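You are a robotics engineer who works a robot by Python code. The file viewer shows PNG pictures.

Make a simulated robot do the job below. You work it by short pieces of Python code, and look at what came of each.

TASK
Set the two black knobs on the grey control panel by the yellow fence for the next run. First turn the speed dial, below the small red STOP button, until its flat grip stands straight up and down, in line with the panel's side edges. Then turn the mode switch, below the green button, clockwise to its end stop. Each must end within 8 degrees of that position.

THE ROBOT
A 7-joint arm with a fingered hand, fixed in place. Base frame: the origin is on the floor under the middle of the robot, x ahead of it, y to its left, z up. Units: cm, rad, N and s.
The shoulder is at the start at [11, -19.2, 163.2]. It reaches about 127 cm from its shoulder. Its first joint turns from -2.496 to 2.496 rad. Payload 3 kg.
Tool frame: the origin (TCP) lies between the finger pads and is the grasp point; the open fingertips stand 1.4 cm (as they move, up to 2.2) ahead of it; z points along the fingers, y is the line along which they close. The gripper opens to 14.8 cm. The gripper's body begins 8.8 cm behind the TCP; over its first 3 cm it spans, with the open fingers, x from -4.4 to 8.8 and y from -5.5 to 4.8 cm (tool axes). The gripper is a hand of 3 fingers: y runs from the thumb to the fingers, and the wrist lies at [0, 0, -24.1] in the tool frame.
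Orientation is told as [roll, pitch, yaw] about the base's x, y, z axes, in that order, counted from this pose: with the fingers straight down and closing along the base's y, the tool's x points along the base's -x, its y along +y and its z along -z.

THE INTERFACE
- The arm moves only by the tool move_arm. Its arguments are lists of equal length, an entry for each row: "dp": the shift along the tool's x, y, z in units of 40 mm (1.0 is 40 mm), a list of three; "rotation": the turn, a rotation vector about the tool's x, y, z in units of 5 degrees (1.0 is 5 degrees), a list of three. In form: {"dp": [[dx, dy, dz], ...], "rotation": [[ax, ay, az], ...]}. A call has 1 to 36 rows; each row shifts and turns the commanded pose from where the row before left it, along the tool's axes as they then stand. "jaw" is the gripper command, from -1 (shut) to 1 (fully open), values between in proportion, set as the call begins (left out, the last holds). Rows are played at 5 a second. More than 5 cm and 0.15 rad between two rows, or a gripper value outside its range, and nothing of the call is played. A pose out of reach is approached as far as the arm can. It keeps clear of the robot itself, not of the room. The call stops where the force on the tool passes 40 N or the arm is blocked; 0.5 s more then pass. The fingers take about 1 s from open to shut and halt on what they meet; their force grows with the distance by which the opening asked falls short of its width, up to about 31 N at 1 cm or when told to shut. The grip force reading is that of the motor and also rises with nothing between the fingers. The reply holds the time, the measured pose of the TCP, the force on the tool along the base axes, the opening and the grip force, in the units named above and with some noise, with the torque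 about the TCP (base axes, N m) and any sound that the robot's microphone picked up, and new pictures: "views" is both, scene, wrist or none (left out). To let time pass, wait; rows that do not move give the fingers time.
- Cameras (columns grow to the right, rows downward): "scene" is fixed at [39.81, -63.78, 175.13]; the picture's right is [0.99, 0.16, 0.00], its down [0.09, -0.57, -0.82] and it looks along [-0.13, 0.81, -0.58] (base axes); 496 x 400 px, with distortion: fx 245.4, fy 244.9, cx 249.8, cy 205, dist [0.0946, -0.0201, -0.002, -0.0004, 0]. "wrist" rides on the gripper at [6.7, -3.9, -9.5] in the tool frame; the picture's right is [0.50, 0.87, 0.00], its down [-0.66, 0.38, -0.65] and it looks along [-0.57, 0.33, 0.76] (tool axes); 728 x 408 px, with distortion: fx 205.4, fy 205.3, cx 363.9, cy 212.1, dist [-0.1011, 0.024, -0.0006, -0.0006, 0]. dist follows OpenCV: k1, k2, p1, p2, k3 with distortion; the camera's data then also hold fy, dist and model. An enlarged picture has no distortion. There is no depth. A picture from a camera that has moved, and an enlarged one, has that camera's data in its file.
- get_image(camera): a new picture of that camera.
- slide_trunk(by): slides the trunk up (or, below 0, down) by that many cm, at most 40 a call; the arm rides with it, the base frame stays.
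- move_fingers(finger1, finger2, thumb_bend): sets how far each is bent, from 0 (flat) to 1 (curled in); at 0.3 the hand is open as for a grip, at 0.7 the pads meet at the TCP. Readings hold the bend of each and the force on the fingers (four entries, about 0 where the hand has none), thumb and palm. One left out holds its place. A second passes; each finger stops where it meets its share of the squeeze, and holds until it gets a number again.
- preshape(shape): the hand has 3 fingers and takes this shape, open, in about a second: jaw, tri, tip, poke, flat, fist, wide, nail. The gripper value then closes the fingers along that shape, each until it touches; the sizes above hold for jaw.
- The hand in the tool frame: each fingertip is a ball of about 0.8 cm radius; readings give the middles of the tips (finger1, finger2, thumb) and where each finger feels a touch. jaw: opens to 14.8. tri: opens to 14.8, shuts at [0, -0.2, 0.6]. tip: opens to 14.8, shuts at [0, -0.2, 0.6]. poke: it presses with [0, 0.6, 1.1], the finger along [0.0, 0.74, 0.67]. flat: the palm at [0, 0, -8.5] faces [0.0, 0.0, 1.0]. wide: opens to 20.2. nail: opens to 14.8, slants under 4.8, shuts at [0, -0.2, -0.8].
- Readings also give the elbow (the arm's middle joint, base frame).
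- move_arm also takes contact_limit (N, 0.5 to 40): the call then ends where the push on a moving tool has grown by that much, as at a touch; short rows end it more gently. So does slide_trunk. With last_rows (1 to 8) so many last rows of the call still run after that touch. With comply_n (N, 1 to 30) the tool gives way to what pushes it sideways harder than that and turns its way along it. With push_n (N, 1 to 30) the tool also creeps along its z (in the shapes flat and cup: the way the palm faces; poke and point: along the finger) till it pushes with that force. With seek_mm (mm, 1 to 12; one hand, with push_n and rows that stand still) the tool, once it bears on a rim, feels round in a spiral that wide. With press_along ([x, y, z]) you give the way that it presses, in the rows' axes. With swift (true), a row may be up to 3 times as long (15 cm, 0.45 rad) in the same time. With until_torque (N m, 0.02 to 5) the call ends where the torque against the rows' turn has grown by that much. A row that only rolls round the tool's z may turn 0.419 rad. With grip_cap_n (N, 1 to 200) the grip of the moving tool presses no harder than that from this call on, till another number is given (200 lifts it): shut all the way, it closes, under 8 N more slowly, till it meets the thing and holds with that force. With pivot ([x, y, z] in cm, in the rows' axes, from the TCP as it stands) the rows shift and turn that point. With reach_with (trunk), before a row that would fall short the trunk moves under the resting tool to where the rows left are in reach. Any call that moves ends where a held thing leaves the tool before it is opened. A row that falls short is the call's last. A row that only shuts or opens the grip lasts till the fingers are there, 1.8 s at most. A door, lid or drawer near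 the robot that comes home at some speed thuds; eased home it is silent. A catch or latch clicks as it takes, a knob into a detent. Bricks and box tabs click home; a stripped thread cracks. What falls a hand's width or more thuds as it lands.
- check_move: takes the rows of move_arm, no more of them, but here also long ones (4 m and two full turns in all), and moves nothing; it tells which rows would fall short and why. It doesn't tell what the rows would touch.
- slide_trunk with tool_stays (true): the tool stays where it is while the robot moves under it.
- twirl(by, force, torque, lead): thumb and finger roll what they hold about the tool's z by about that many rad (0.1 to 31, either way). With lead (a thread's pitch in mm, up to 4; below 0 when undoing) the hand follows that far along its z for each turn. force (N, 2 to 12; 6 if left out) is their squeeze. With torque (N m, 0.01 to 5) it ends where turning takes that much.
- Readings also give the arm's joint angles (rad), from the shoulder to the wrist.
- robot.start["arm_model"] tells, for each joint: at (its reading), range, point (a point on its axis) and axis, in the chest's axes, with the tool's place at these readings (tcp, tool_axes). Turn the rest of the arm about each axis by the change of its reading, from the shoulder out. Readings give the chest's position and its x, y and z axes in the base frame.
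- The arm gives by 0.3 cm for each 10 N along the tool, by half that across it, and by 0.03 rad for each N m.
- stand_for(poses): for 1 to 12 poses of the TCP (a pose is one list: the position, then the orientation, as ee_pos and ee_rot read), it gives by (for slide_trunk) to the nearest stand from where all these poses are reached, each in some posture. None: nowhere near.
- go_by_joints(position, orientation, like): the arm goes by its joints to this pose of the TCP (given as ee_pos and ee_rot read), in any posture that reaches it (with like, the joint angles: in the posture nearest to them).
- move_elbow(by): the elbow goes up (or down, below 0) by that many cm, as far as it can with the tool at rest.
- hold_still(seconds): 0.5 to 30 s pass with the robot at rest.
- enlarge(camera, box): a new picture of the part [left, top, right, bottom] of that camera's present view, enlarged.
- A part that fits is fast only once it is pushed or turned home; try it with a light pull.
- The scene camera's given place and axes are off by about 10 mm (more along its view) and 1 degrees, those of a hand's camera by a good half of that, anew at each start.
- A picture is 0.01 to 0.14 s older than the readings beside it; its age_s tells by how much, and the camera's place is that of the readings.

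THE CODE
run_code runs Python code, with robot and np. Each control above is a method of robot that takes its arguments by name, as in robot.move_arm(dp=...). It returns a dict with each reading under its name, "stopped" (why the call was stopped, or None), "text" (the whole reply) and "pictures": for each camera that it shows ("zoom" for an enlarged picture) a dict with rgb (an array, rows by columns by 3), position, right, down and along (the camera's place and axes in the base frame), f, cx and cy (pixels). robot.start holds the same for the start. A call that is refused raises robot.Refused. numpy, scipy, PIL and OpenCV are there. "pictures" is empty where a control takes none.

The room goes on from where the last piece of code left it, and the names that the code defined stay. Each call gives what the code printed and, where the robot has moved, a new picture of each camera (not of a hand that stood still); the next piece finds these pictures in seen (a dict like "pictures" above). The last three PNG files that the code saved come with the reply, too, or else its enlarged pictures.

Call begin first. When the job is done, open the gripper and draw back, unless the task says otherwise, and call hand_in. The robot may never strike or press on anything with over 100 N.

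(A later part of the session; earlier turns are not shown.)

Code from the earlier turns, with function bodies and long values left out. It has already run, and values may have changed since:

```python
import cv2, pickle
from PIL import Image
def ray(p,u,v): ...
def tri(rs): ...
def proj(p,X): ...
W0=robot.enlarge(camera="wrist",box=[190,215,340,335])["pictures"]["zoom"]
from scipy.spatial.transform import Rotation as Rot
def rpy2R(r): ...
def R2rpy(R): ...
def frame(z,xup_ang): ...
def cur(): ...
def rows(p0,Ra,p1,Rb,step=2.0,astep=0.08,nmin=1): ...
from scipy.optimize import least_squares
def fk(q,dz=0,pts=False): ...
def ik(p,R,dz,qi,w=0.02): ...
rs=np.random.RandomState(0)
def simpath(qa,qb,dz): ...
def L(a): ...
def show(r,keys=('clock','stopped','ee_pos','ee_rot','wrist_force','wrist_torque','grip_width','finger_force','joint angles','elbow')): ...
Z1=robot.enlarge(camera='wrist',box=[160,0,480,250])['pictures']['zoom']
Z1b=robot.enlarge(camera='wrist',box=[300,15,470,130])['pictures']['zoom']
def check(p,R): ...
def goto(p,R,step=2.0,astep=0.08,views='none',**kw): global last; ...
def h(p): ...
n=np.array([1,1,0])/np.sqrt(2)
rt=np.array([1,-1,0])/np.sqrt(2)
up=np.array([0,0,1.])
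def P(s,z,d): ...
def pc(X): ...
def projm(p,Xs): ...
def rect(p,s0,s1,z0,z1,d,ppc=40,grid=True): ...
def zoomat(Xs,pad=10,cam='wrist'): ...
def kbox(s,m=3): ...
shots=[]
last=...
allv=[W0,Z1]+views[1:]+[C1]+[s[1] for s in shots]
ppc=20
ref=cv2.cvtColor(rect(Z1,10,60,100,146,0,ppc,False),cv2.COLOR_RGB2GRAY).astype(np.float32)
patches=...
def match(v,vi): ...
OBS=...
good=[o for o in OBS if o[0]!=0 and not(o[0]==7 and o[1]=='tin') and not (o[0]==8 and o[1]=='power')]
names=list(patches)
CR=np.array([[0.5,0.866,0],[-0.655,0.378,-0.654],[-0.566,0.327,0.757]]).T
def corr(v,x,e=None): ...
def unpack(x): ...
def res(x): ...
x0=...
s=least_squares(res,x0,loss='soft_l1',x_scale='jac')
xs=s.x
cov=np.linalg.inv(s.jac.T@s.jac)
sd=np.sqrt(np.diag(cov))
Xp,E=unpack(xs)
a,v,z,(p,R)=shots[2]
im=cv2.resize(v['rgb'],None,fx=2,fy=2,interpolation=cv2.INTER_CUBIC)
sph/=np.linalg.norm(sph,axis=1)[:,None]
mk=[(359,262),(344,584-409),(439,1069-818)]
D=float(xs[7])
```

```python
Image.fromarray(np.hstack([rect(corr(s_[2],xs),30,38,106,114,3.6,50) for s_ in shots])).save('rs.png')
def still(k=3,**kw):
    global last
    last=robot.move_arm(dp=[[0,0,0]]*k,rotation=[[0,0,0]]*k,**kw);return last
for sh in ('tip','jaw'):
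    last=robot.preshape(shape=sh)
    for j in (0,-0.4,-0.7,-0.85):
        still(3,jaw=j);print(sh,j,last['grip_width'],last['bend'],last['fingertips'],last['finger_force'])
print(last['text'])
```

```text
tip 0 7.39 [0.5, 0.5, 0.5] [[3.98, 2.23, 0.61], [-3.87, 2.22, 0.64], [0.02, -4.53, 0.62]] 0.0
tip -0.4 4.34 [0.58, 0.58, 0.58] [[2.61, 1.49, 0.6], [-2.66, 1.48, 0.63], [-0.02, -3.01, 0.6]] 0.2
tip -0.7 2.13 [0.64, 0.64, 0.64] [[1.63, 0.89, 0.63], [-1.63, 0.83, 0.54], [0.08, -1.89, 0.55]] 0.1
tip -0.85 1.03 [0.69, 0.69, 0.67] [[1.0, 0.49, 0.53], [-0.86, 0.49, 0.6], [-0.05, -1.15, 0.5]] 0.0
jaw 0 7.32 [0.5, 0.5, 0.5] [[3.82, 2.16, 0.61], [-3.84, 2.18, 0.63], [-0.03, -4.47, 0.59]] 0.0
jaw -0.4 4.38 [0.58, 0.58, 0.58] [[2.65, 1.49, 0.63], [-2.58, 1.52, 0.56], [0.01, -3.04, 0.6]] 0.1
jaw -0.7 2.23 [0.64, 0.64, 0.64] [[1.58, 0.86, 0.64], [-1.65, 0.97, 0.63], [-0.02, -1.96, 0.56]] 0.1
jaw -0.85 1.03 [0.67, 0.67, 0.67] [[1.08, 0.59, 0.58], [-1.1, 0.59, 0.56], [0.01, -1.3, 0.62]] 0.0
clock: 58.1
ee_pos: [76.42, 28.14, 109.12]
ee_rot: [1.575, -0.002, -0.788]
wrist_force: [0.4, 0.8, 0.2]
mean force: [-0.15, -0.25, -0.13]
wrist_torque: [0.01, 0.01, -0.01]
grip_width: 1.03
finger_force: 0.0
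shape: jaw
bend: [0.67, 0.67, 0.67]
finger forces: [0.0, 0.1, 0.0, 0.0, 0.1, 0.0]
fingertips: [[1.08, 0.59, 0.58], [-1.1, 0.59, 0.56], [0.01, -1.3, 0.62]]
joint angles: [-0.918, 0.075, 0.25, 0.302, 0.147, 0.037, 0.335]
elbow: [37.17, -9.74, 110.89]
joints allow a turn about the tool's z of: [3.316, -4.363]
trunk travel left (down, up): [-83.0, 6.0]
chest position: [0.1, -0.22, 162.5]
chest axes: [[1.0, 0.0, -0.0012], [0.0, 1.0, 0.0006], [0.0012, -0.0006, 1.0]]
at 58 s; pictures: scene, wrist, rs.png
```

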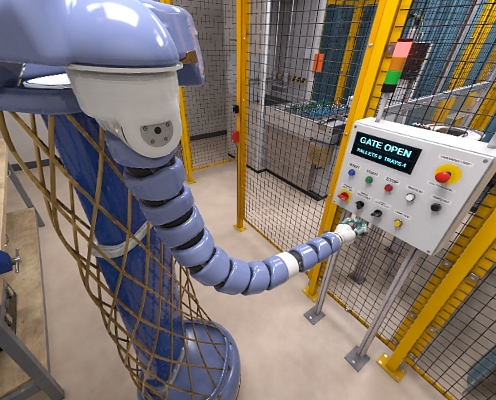

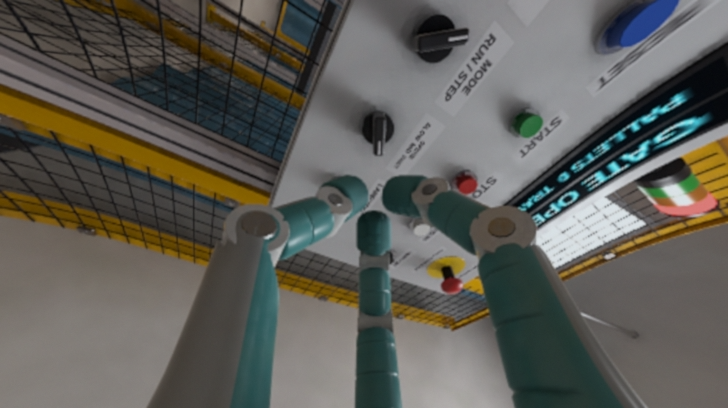

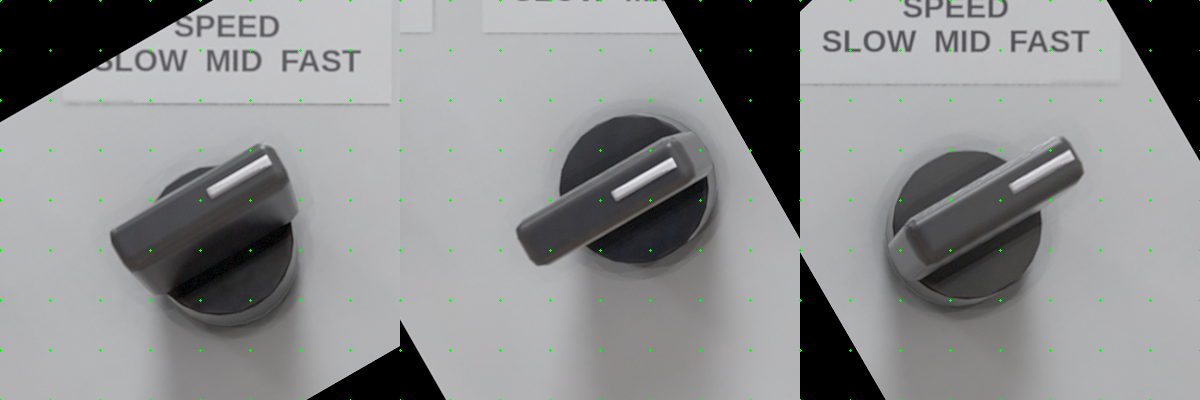

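```python
OFF=np.array([0,-0.55,0])
def kpose(s,z,d,a):
    R=frame(n,a);return P(s,z,d)-R@OFF,R
def state():
    p,R=cur();k=pc(p+R@OFF);x=R[:,0]
    a=np.degrees(np.arctan2(x@rt,x@up))
    print('axis point s,z,d',k,'roll',round(a,1),'tilt',np.degrees([R[:,2]@rt,R[:,2]@up]).round(2),'F(s,z,out)',np.array([np.dot(last['wrist_force'],v) for v in (rt,up,-n)]),'Tz',round(float(np.dot(last['wrist_torque'],n)),3),'w',last['grip_width'],'ff',last['finger_force'],last['stopped'])
    return k,a
def kview(s,name='k.png',d=3.6,z=110):
    v=robot.get_image(camera='wrist')['pictures']['wrist']
    uv=projm(corr(v,xs),[P(s+a,z+b,dd) for a in(-3,3) for b in(-3,3) for dd in (0,4)])
    b=[int(max(0,uv[:,0].min()-5)),int(max(0,uv[:,1].min()-5)),int(min(728,uv[:,0].max()+5)),int(min(408,uv[:,1].max()+5))]
    zz=robot.enlarge(camera='wrist',box=b)['pictures']['zoom'];zc=corr(zz,xs)
    a=(255*(zz['rgb']/255.)**0.6).astype(np.uint8);b_=rect(zc,s-4,s+4,z-4,z+4,d,50)
    H=max(a.shape[0],b_.shape[0]);pad=lambda i:np.pad(i,((0,H-i.shape[0]),(0,0),(0,0)))
    Image.fromarray(np.hstack([pad(a),pad(b_)])).save(name);return zc
still(2,jaw=-0.35)
goto(*kpose(34.0,109.95,7,-120));still(3);state()
goto(*kpose(34.0,109.95,7,-120));still(3);state()
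zc=kview(34)
```

```text
{'clock': 61.1, 'stopped': None, 'ee_pos': [81.18, 33.91, 110.36], 'ee_rot': [1.565, -0.521, -0.779], 'wrist_force': [-0.8, 0.5, 0.9], 'wrist_torque': [0.0, 0.01, 0.01], 'grip_width': 4.75, 'finger_force': 0.1, 'joint angles': [-1.025, 0.145, 0.272, 0.22, -0.089, 0.066, 0.054], 'elbow': [41.32, -2.71, 114.65]}
axis point s,z,d [ 33.71 109.89   7.18] roll -119.9 tilt [-0.2  -0.29] F(s,z,out) [-1.06 -0.1  -0.07] Tz 0.007 w 4.75 ff 0.1 None
{'clock': 63.1, 'stopped': None, 'ee_pos': [81.91, 33.84, 110.54], 'ee_rot': [1.574, -0.525, -0.781], 'wrist_force': [-0.1, 0.5, 0.1], 'wrist_torque': [0.02, 0.0, 0.02], 'grip_width': 4.75, 'finger_force': 0.0, 'joint angles': [-1.026, 0.15, 0.276, 0.211, -0.091, 0.075, 0.054], 'elbow': [41.39, -2.84, 114.87]}
axis point s,z,d [ 34.28 110.03   6.72] roll -120.0 tilt [-0.26  0.11] F(s,z,out) [ 0.07 -0.4   0.21] Tz 0.007 w 4.75 ff 0.2 None
at 64 s; pictures: scene, wrist, k.png
```

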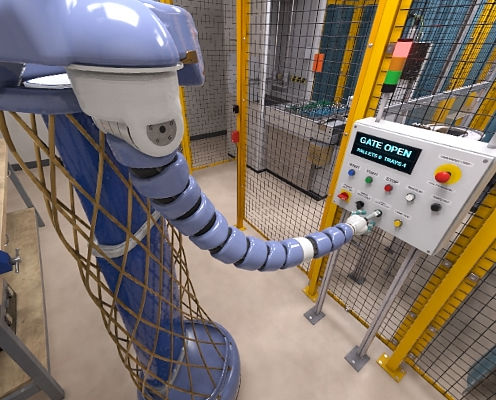

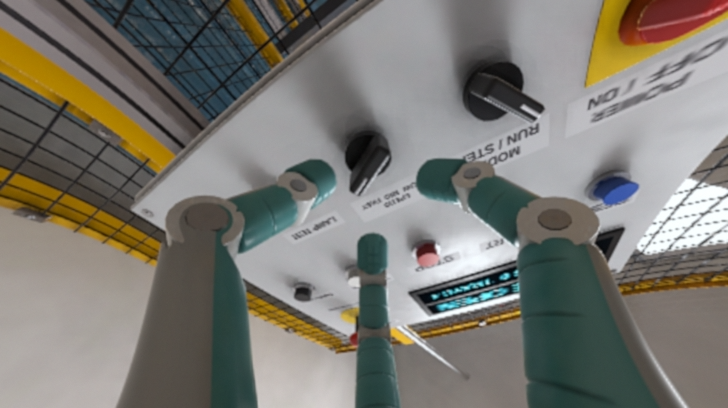

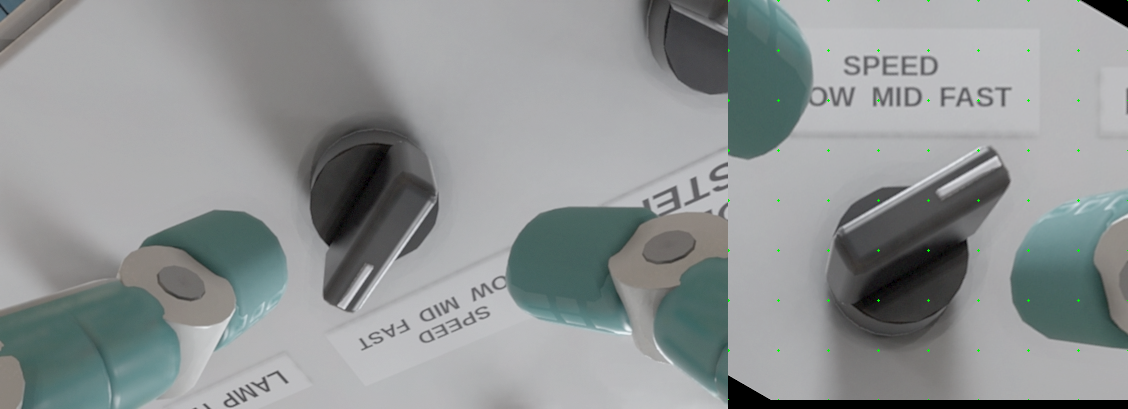

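```python
for i in range(4):
    last=robot.hold_still(seconds=0.5);state()
def nudge(ds=0,dz=0,dd=0,**kw):
    global last
    p,R=cur();v=R.T@(rt*ds+up*dz-n*dd)/4
    last=robot.move_arm(dp=[L(v),[0,0,0],[0,0,0]],rotation=[[0,0,0]]*3,**kw)
    return state()
nudge(ds=-0.25,dz=-0.05)
for i in range(2):
    last=robot.hold_still(seconds=0.5);state()
```

```text
axis point s,z,d [ 34.28 110.03   6.72] roll -120.0 tilt [-0.26  0.11] F(s,z,out) [-0.21 -0.2  -0.49] Tz 0.028 w 4.75 ff 0.1 None
axis point s,z,d [ 34.28 110.03   6.72] roll -120.0 tilt [-0.26  0.11] F(s,z,out) [-0.49 -0.6   0.64] Tz 0.042 w 4.75 ff 0.0 None
axis point s,z,d [ 34.28 110.03   6.72] roll -120.0 tilt [-0.26  0.11] F(s,z,out) [-0.14 -1.1   0.57] Tz -0.007 w 4.75 ff 0.0 None
axis point s,z,d [ 34.28 110.03   6.72] roll -120.0 tilt [-0.26  0.11] F(s,z,out) [-0.07 -0.7  -0.64] Tz -0.014 w 4.75 ff 0.0 None
axis point s,z,d [ 33.91 109.87   6.84] roll -120.0 tilt [-0.26  0.11] F(s,z,out) [ 0.71 -0.3   1.41] Tz 0.007 w 4.75 ff 0.1 None
axis point s,z,d [ 33.93 109.9    6.86] roll -120.0 tilt [-0.26  0.11] F(s,z,out) [ 0.21  0.4  -0.07] Tz -0.0 w 4.75 ff 0.1 None
axis point s,z,d [ 33.95 109.89   6.86] roll -120.0 tilt [-0.26  0.11] F(s,z,out) [ 0.35 -0.5  -0.49] Tz -0.0 w 4.75 ff 0.0 None
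at 68 s; pictures: scene, wrist
```

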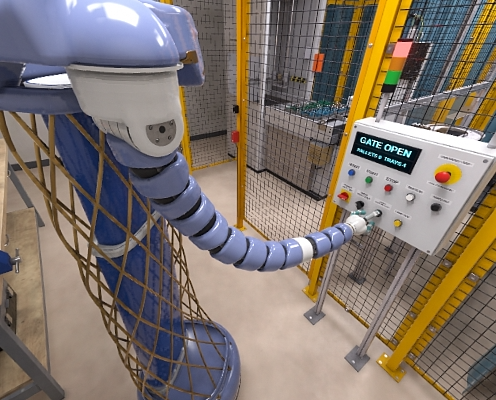

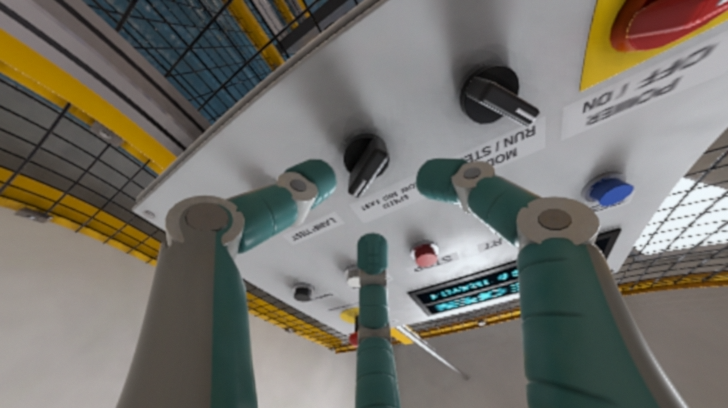

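```python
last=robot.move_arm(dp=[[0,0,0.125]]*8+[[0,0,0]]*2,rotation=[[0,0,0]]*10,contact_limit=4);state()
print(last['fingertips'],last['finger forces'])
zc=kview(34)
```

```text
axis point s,z,d [ 34.07 110.01   2.82] roll -120.0 tilt [-0.26  0.11] F(s,z,out) [ 0.49 -0.2  -0.21] Tz -0.014 w 4.75 ff 0.1 None
[[2.76, 1.54, 0.61], [-2.74, 1.6, 0.59], [-0.01, -3.14, 0.64]] [0.0, 0.0, 0.0, 0.1, 0.0, 0.0]
at 70 s; pictures: scene, wrist, k.png
```

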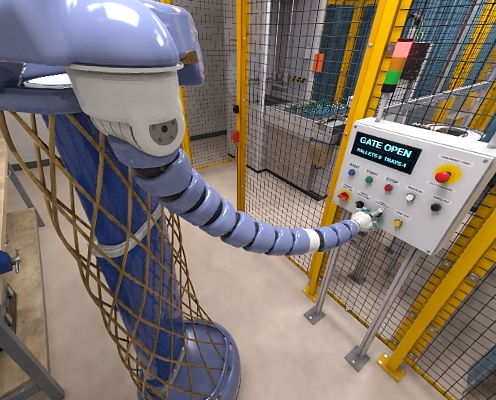

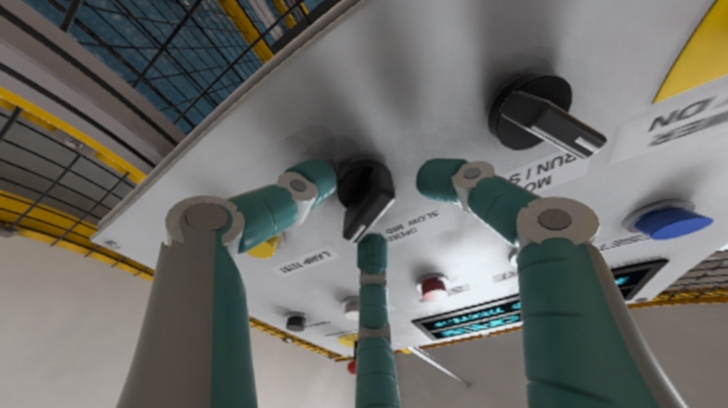

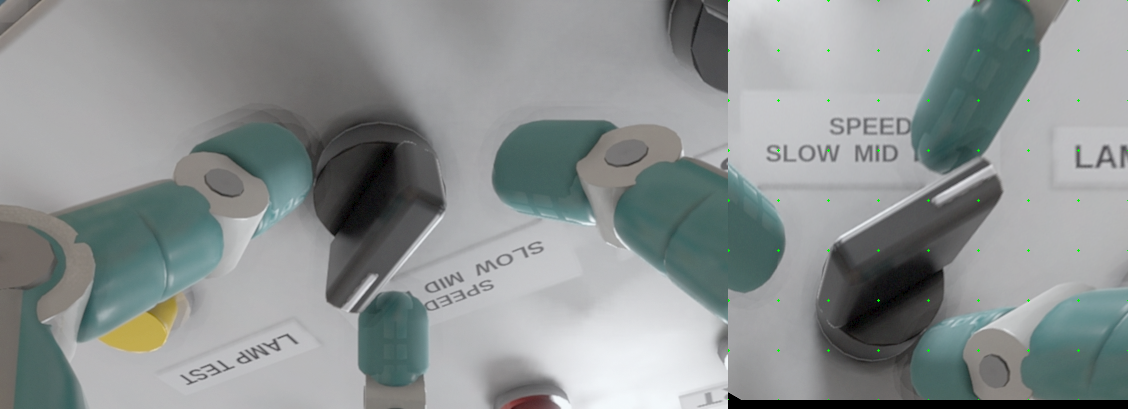

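```python
still(6,jaw=-1,grip_cap_n=15);state()
print(last['text'])
zc=kview(34)
```

```text
axis point s,z,d [ 33.86 109.94   2.8 ] roll -120.1 tilt [-0.26  0.11] F(s,z,out) [-1.34  0.9  -1.77] Tz 0.007 w 1.35 ff 15.3 None
clock: 72.9
ee_pos: [84.39, 36.9, 110.42]
ee_rot: [1.573, -0.526, -0.782]
wrist_force: [0.3, 2.2, 0.9]
mean force: [-0.25, 0.49, 0.25]
wrist_torque: [0.0, 0.01, 0.03]
grip_width: 1.35
finger_force: 15.3
shape: jaw
bend: [0.71, 0.7, 0.65]
finger forces: [12.9, 10.5, 0.0, 0.0, 13.0, 0.0]
fingertips: [[0.4, 0.62, 0.52], [-0.77, 0.65, 0.32], [-0.06, -1.64, 0.51]]
touch: [[0.17, 0.16, 0.45], [-0.52, 0.34, 0.41], [0.07, -1.2, 0.46]]
joint angles: [-1.079, 0.206, 0.281, 0.134, -0.15, 0.122, 0.063]
elbow: [43.47, 1.99, 117.17]
joints allow a turn about the tool's z of: [2.967, -3.142]
trunk travel left (down, up): [-83.0, 6.0]
chest position: [0.19, 0.05, 162.62]
chest axes: [[1.0, 0.0001, -0.0014], [-0.0001, 1.0, 0.0], [0.0014, 0.0, 1.0]]
at 73 s; pictures: scene, wrist, k.png
```

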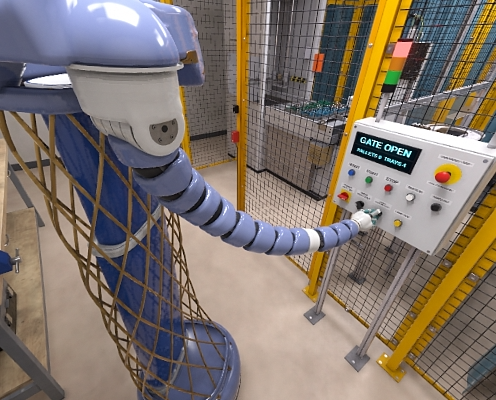

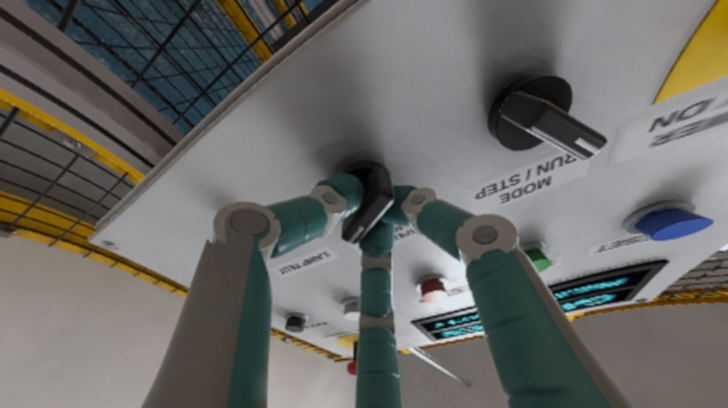

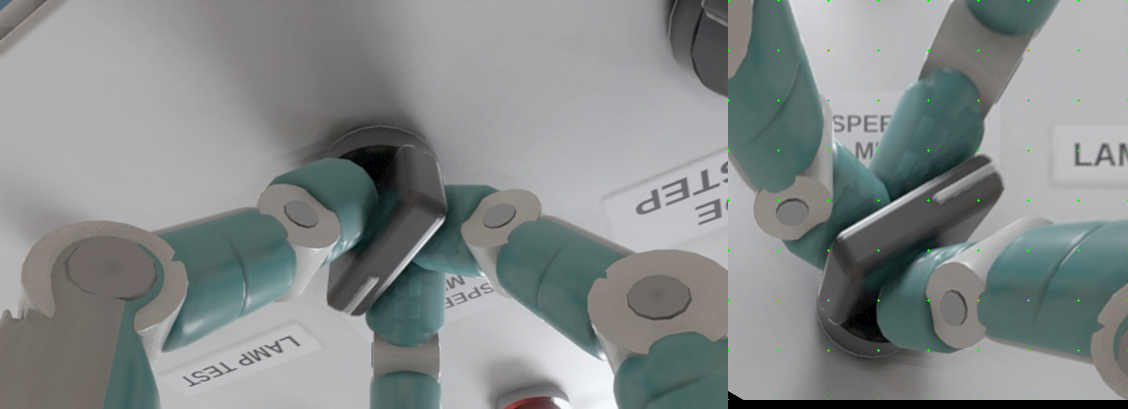

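```python
def turn(deg,step=2.5,**kw):
    global last
    k=int(np.ceil(abs(deg)/step))
    last=robot.move_arm(dp=[[0,0,0]]*(k+2),rotation=[[0,0,deg/k/5]]*k+[[0,0,0]]*2,pivot=L(OFF),**kw)
    state();print(last['fingertips'],last['finger forces'],[l for l in last['text'].split('\n') if 'sound' in l or 'hear' in l or 'click' in l])
turn(-25,until_torque=0.6)
zc=kview(34,d=3.4)
```

```text
axis point s,z,d [ 33.91 109.95   2.7 ] roll -145.3 tilt [ 0.02 -0.19] F(s,z,out) [-1.27  0.1   0.28] Tz 0.028 w 1.32 ff 15.0 None
[[0.4, 0.53, 0.48], [-0.84, 0.36, 0.26], [0.04, -1.73, 0.52]] [15.5, 10.0, 0.1, 0.0, 17.0, 0.0] []
at 76 s; pictures: scene, wrist, k.png
```

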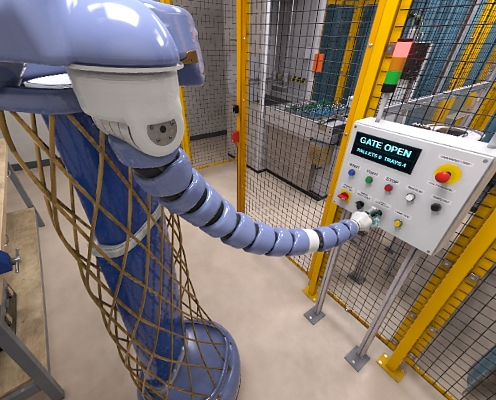

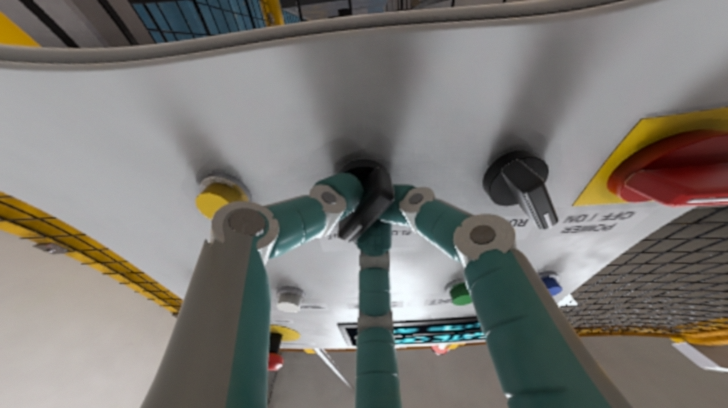

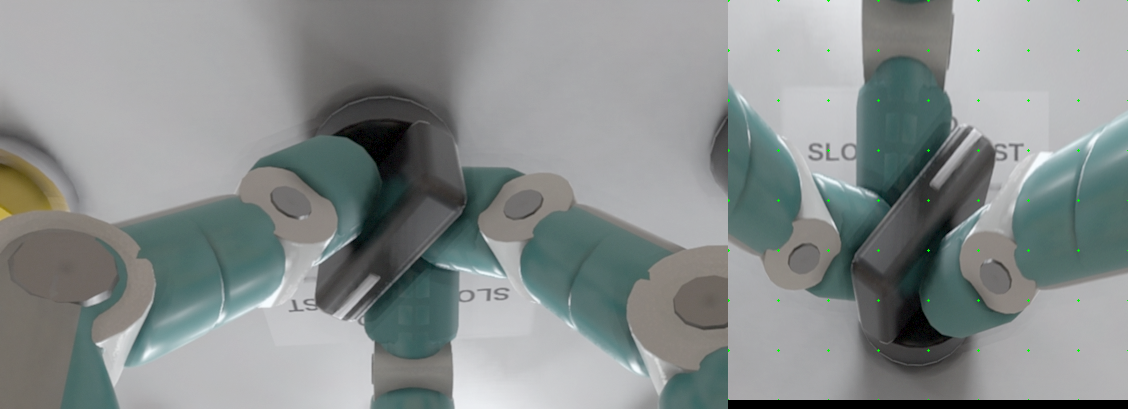

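```python
turn(-35,until_torque=0.6)
zc=kview(34,d=3.4)
```

```text
axis point s,z,d [ 34.04 109.76   2.65] roll 179.8 tilt [-0.15  0.05] F(s,z,out) [-3.04  0.9  -2.05] Tz -0.021 w 1.32 ff 15.3 None
[[0.4, 0.53, 0.48], [-0.81, 0.56, 0.4], [0.03, -1.64, 0.47]] [16.0, 11.8, 0.0, 0.1, 16.4, 0.0] ['heard: click']
at 79 s; pictures: scene, wrist, k.png
```

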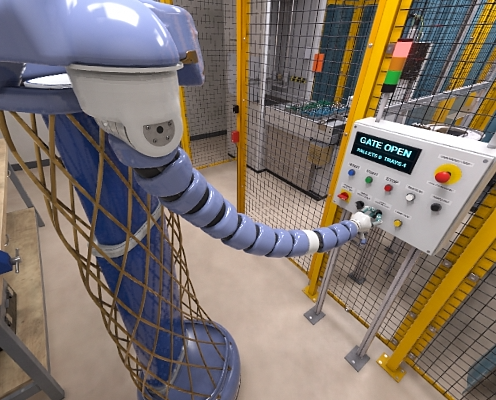

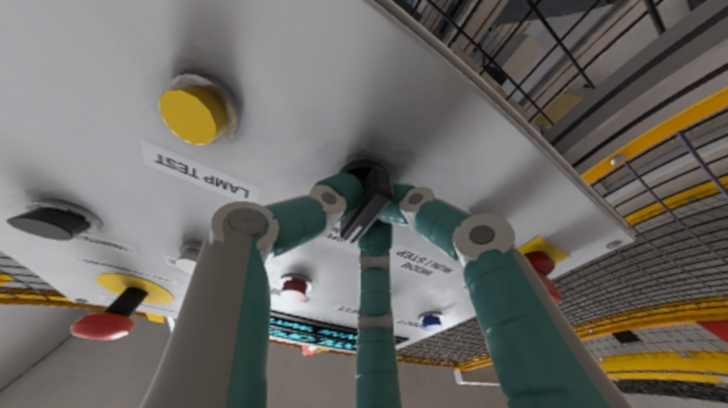

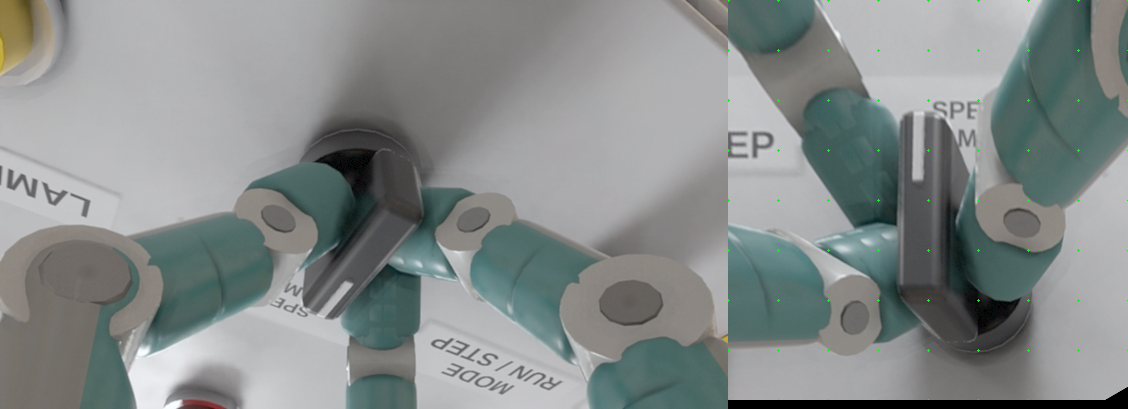

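```python
still(5,jaw=-0.35);state();print(last['fingertips'])
last=robot.move_arm(dp=[[0,0,-0.25]]*6+[[0,0,0]]*2,rotation=[[0,0,0]]*8,contact_limit=6);state()
zc=kview(34,'speed.png',d=3.5)
goto(*kpose(25.0,109.95,8.5,180-38));still(3);state()
zc=kview(25,'mode.png',d=3.5)
```

```text
axis point s,z,d [ 34.08 109.78   2.66] roll 179.9 tilt [-0.21  0.02] F(s,z,out) [-0.35  0.   -0.21] Tz 0.028 w 4.97 ff 0.1 None
[[2.76, 1.53, 0.58], [-2.82, 1.63, 0.65], [0.03, -3.22, 0.51]]
axis point s,z,d [ 34.   109.88   8.73] roll 179.8 tilt [-0.09 -0.03] F(s,z,out) [ 0.28 -0.3   0.28] Tz -0.021 w 4.97 ff 0.0 None
{'clock': 87.8, 'stopped': None, 'ee_pos': [73.9, 39.14, 109.5], 'ee_rot': [-1.568, -0.91, 2.354], 'wrist_force': [0.0, -0.1, -0.8], 'wrist_torque': [0.01, 0.01, -0.02], 'grip_width': 4.97, 'finger_force': 0.1, 'joint angles': [-0.728, 0.131, 0.0, 0.276, -0.639, 0.03, -1.597], 'elbow': [34.41, 1.46, 111.71]}
axis point s,z,d [ 25.01 109.85   8.6 ] roll 142.1 tilt [-0.  -0.1] F(s,z,out) [ 0.    0.7  -0.71] Tz -0.021 w 4.97 ff 0.1 None
at 88 s; pictures: scene, wrist, speed.png, mode.png
```

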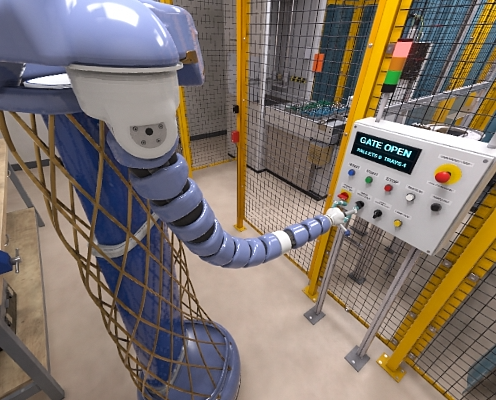

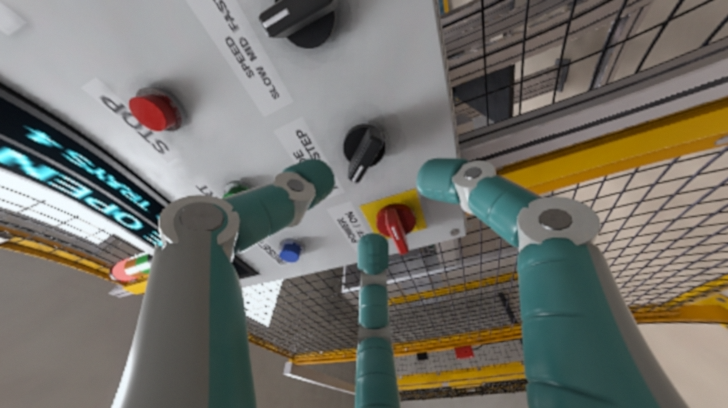

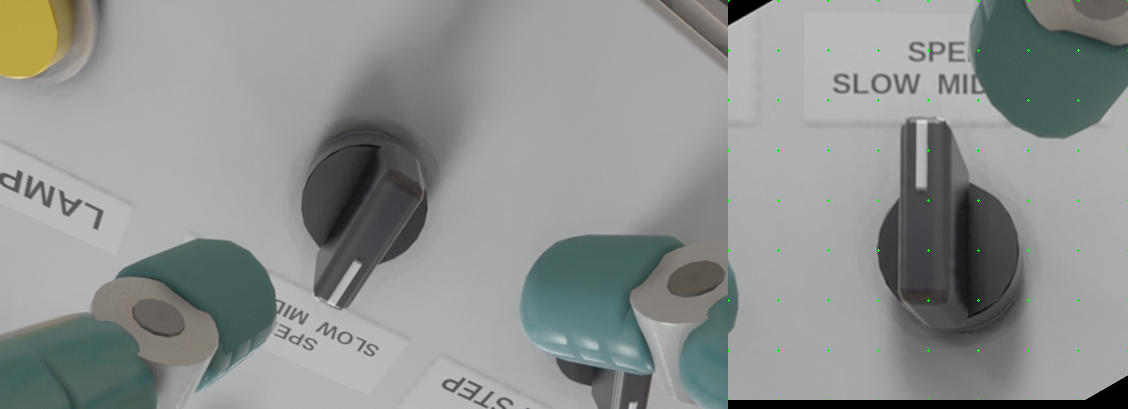

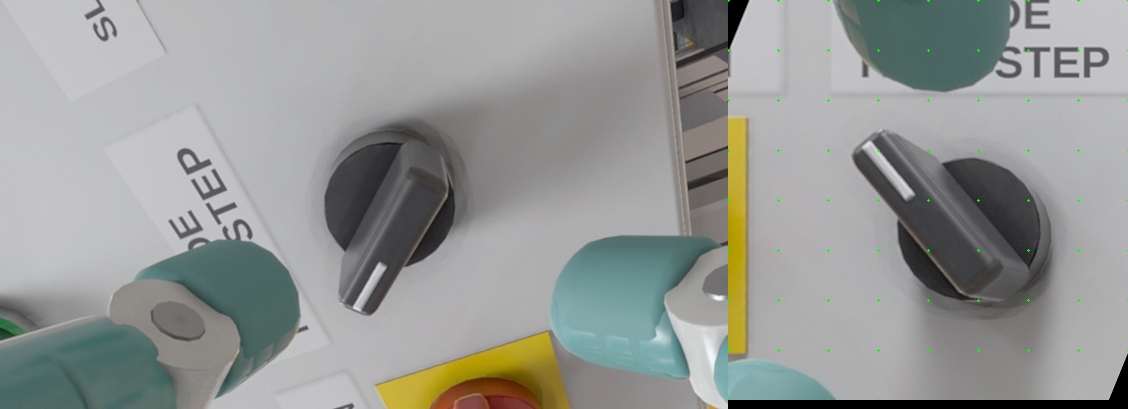

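```python
v=robot.get_image(camera='wrist')['pictures']['wrist'];vc=corr(v,xs);p,R=cur()
def toolray(px):
    o,d=ray(vc,*px);return R.T@(o-p),R.T@d
for nm,px in {'thumb distal':(297,185),'thumb mid':(203,217)}.items():
    o,d=toolray(px)
    for xx in (0.8,1.0): print(nm,o+d*(xx-o[0])/d[0])
# power handle top from three earlier views
for d in (4,4.5,5):
    pass
Image.fromarray(np.vstack([np.hstack([rect(corr(w,xs),11,23,105,115,d,35) for w in (W0,Z1b,v)]) for d in (4.5,5.2)])).save('pw.png')
```

```text
thumb distal [ 0.8  -3.89 -1.42]
thumb distal [ 1.   -3.89 -1.68]
thumb mid [ 0.8  -5.75 -4.26]
thumb mid [ 1.   -5.67 -4.41]
at 88 s; pictures: pw.png
```

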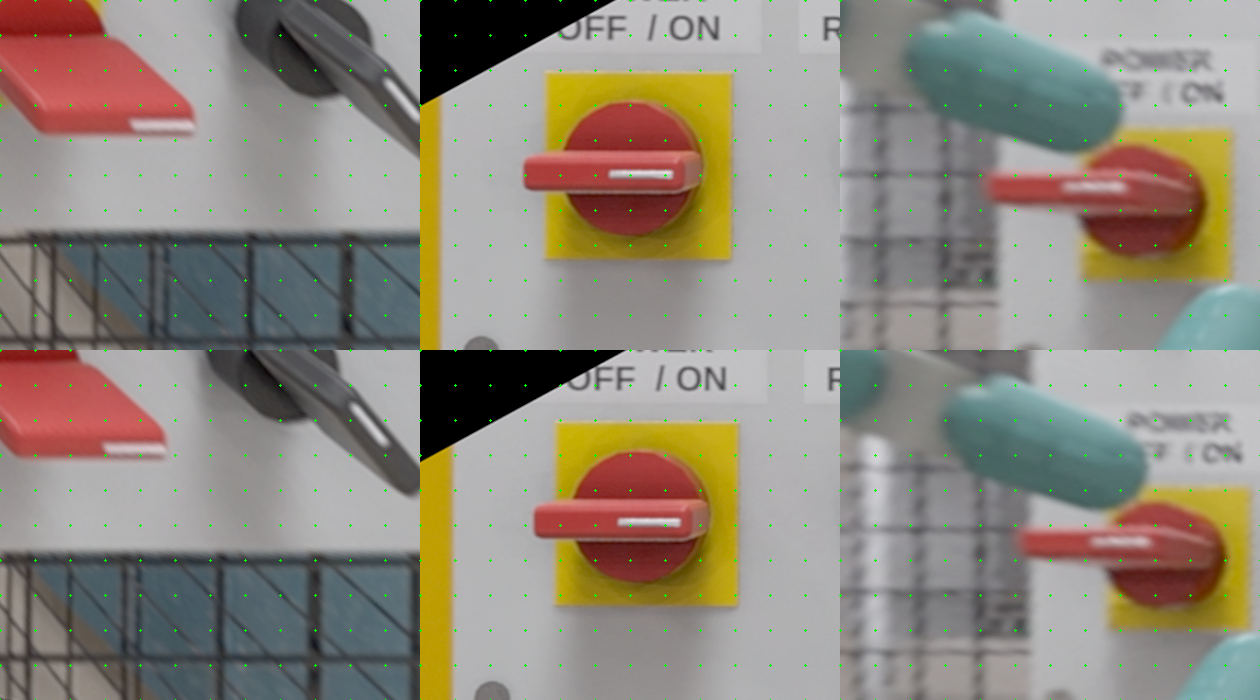

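```python
still(3,jaw=-0.45)
goto(*kpose(25.0,109.92,6.5,140));still(2);k,a=state()
if max(abs(k[0]-25),abs(k[1]-109.92))>0.15:
    k,a=nudge(ds=0.7*(25-k[0]),dz=0.7*(109.92-k[1]))
dd=k[2]-2.75
last=robot.move_arm(dp=[[0,0,float(dd/8/4)]]*8+[[0,0,0]]*2,rotation=[[0,0,0]]*10,contact_limit=4);state()
print(last['fingertips'],last['finger forces'])
zc=kview(25,d=3.4)
```

```text
{'clock': 90.5, 'stopped': None, 'ee_pos': [75.34, 40.67, 109.66], 'ee_rot': [-1.575, -0.87, 2.356], 'wrist_force': [-0.4, 0.3, -0.4], 'wrist_torque': [-0.01, -0.01, -0.02], 'grip_width': 4.04, 'finger_force': 0.2, 'joint angles': [-0.646, 0.152, -0.054, 0.248, -0.679, 0.047, -1.698], 'elbow': [35.25, 3.66, 112.19]}
axis point s,z,d [ 24.95 109.98   6.52] roll 139.8 tilt [0.11 0.08] F(s,z,out) [-0.64 -0.1   0.64] Tz 0.0 w 4.04 ff 0.0 None
axis point s,z,d [ 25.   110.04   2.85] roll 139.7 tilt [0.14 0.16] F(s,z,out) [0.   0.1  0.85] Tz -0.028 w 4.04 ff 0.1 None
[[2.42, 1.42, 0.65], [-2.46, 1.43, 0.63], [0.02, -2.81, 0.61]] [0.1, 0.0, 0.1, 0.0, 0.0, 0.0]
at 93 s; pictures: scene, wrist, k.png
```

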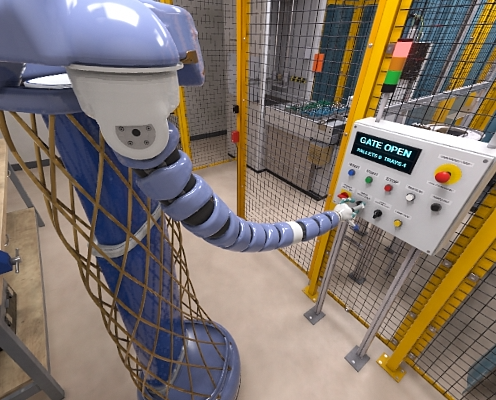

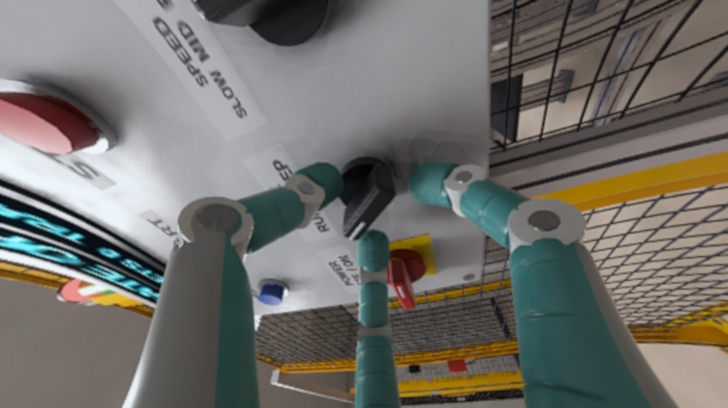

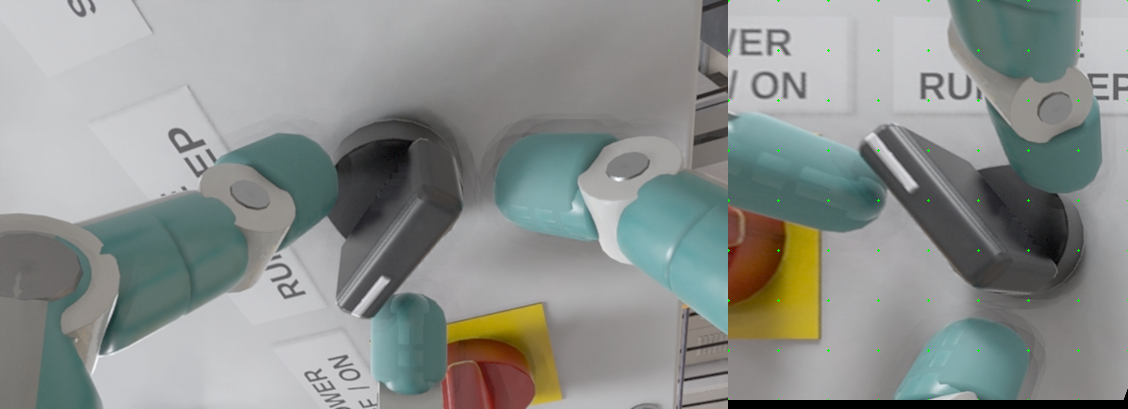

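```python
still(6,jaw=-1,grip_cap_n=15);state();print(last['fingertips'],last['finger forces'])
turn(40,until_torque=0.3)
zc=kview(25,d=3.4)
```

```text
axis point s,z,d [ 25.02 109.96   2.67] roll 139.7 tilt [0.16 0.08] F(s,z,out) [-2.05 -0.2  -2.9 ] Tz -0.042 w 1.06 ff 14.8 None
[[0.53, 0.51, 0.51], [-0.57, 0.52, 0.48], [-0.05, -1.58, 0.49]] [14.0, 13.3, 0.1, 0.1, 13.7, 0.0]
axis point s,z,d [ 24.93 110.09   2.74] roll 179.6 tilt [0.31 0.05] F(s,z,out) [-2.33  2.9   0.92] Tz -0.028 w 1.04 ff 15.3 None
[[0.51, 0.4, 0.51], [-0.66, 0.43, 0.52], [0.04, -1.74, 0.6]] [14.4, 15.1, 0.0, 0.0, 18.6, 0.1] []
at 99 s; pictures: scene, wrist, k.png
```

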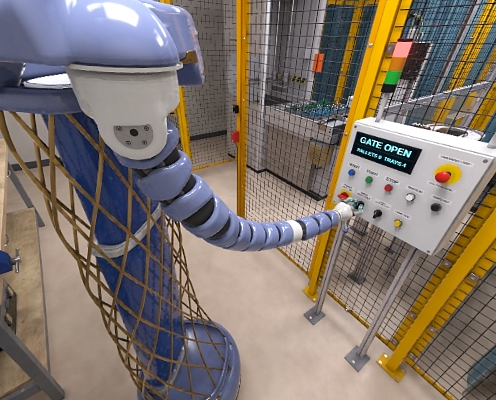

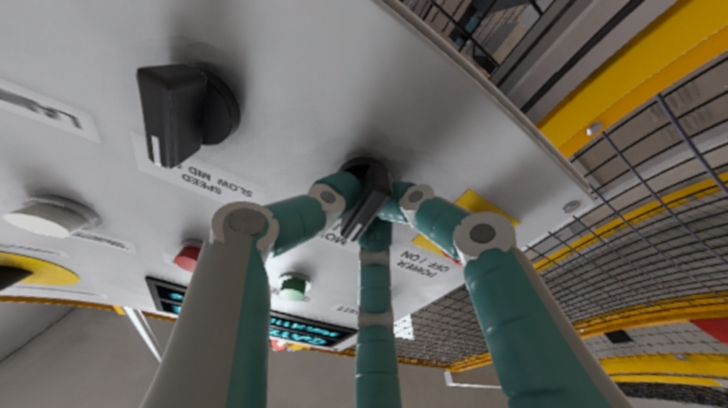

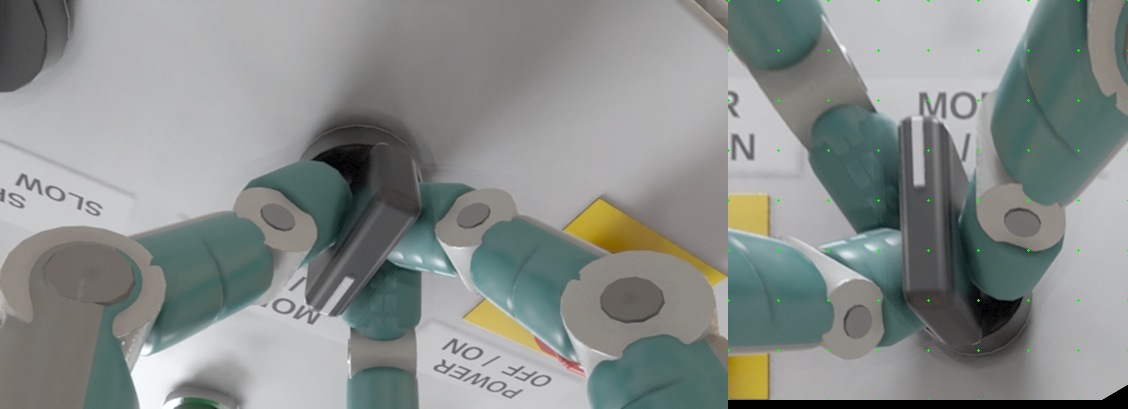

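```python
turn(30,step=2,until_torque=0.2)
zc=kview(25,'a.png',d=3.4)
if not last['stopped']:
    turn(16,step=1,until_torque=0.15)
    zc=kview(25,'b.png',d=3.4)
```

```text
axis point s,z,d [ 24.96 109.95   2.66] roll -150.2 tilt [0.12 0.15] F(s,z,out) [-0.64  4.8   1.63] Tz 0.014 w 1.05 ff 15.1 None
[[0.29, 0.62, 0.44], [-0.7, 0.5, 0.51], [-0.07, -1.62, 0.55]] [0.1, 0.0, 0.0, 0.1, 13.2, 0.0] []
axis point s,z,d [ 24.89 109.85   2.75] roll -134.2 tilt [0.29 0.09] F(s,z,out) [ 1.63  2.9  -0.49] Tz -0.064 w 1.04 ff 15.0 None
[[0.39, 0.45, 0.47], [-0.57, 0.64, 0.49], [-0.07, -1.62, 0.55]] [0.0, 0.1, 0.0, 0.0, 14.7, 0.0] ['heard: click']
at 107 s; pictures: scene, wrist, a.png, b.png
```

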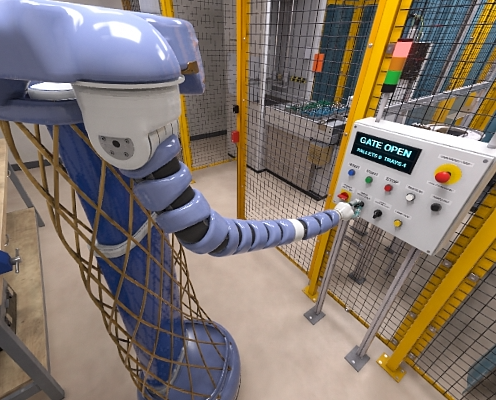

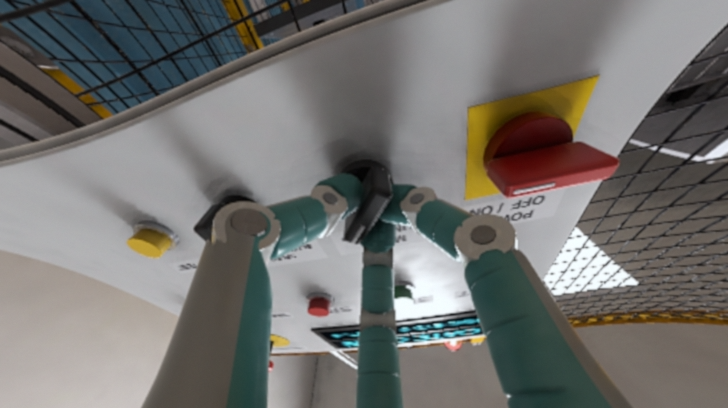

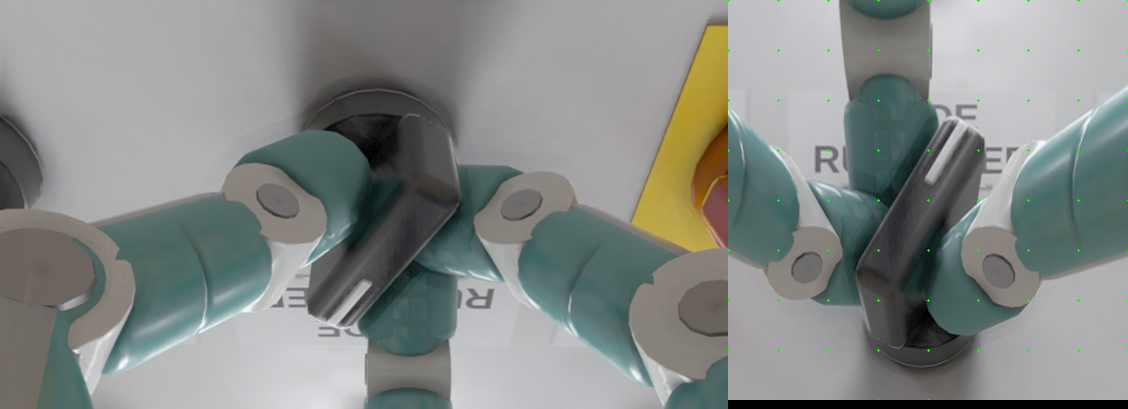

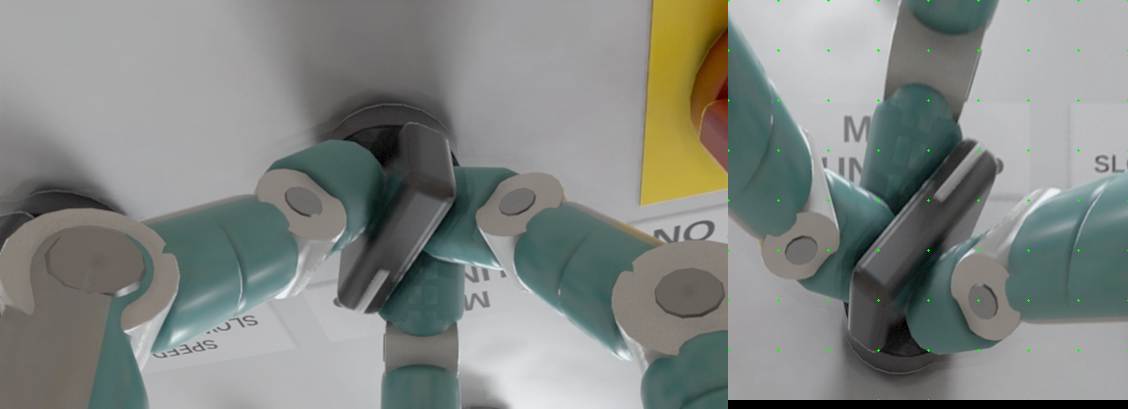

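```python
turn(8,step=1,until_torque=0.12)
T=[]
for i in range(4):
    last=robot.hold_still(seconds=0.5);T.append(np.dot(last['wrist_torque'],n))
print(np.round(T,3),np.mean(T))
zc=kview(25,'b.png',d=3.4)
```

```text
axis point s,z,d [ 25.02 109.99   2.69] roll -126.2 tilt [0.06 0.19] F(s,z,out) [-0.35 -0.6   0.78] Tz -0.092 w 1.03 ff 15.5 None
[[0.55, 0.42, 0.51], [-0.5, 0.66, 0.48], [-0.07, -1.62, 0.55]] [0.0, 0.1, 0.0, 0.0, 16.7, 0.1] []
[-0.11 -0.12 -0.09 -0.09] -0.09899494936611664
at 111 s; pictures: scene, wrist, b.png
```

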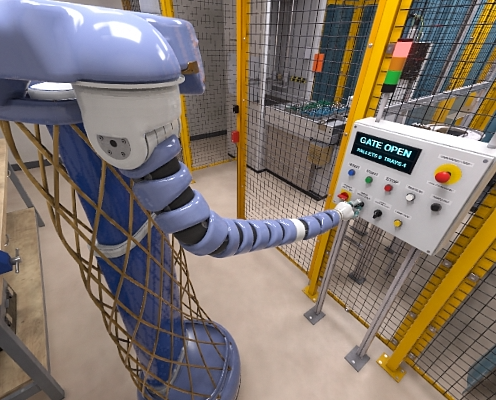

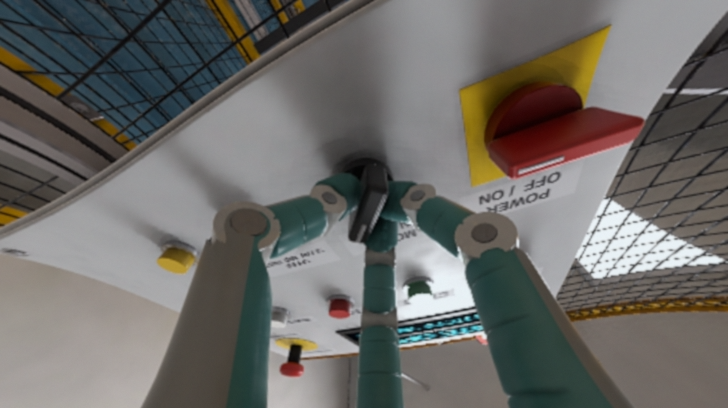

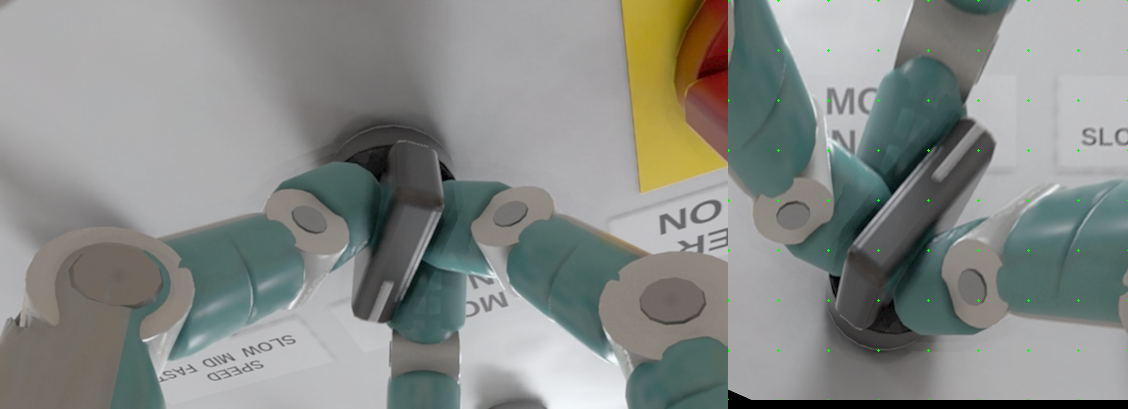

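```python
turn(-9,step=2)
still(5,jaw=-0.45);state();print(last['fingertips'])
last=robot.move_arm(dp=[[0,0,-0.25]]*7+[[0,0,0]]*2,rotation=[[0,0,0]]*9,contact_limit=6);state()
goto(P(30,112,20),frame(n,180))
still(5,jaw=1,grip_cap_n=200);state()
v=robot.get_image(camera='wrist')['pictures']['wrist']
uv=projm(corr(v,xs),[P(s_,z_,0) for s_ in (11,48) for z_ in (103,129)])
b=[int(max(0,uv[:,0].min())),int(max(0,uv[:,1].min())),int(min(728,uv[:,0].max())),int(min(408,uv[:,1].max()))]
zf=corr(robot.enlarge(camera='wrist',box=b)['pictures']['zoom'],xs)
Image.fromarray(rect(zf,9,49,101,130,0,25,False)).save('final.png')
z1=kview(34,'speed.png',d=3.5);z2=kview(25,'mode.png',d=3.5)
```

```text
axis point s,z,d [ 24.86 110.1    2.63] roll -134.9 tilt [ 0.02 -0.15] F(s,z,out) [0.49 1.2  0.92] Tz 0.035 w 1.04 ff 14.9 None
[[0.49, 0.48, 0.54], [-0.55, 0.61, 0.48], [-0.07, -1.62, 0.55]] [0.0, 0.0, 0.0, 0.0, 15.8, 0.1] []
axis point s,z,d [ 24.82 110.13   2.66] roll -135.0 tilt [ 0.01 -0.03] F(s,z,out) [0.21 1.3  0.07] Tz -0.007 w 4.19 ff 0.1 None
[[2.48, 1.53, 0.59], [-2.42, 1.44, 0.52], [0.0, -2.89, 0.6]]
axis point s,z,d [ 24.81 109.93   9.62] roll -135.0 tilt [0.05 0.21] F(s,z,out) [0.71 0.   0.14] Tz -0.007 w 4.19 ff 0.1 None
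{'clock': 121.3, 'stopped': None, 'ee_pos': [69.69, 27.08, 112.05], 'ee_rot': [-1.344, -1.57, 2.134], 'wrist_force': [-0.3, 0.6, 0.9], 'wrist_torque': [0.0, 0.02, -0.02], 'grip_width': 4.19, 'finger_force': 0.1, 'joint angles': [-0.005, -0.028, -0.456, 0.387, -2.386, 0.258, -0.14], 'elbow': [23.59, 3.53, 114.1]}
axis point s,z,d [ 30.67 112.03  20.15] roll 179.7 tilt [-0.26 -0.01] F(s,z,out) [-0.07  0.    1.06] Tz 0.014 w 14.77 ff 0.1 None
at 123 s; pictures: scene, wrist, final.png, speed.png, mode.png
```

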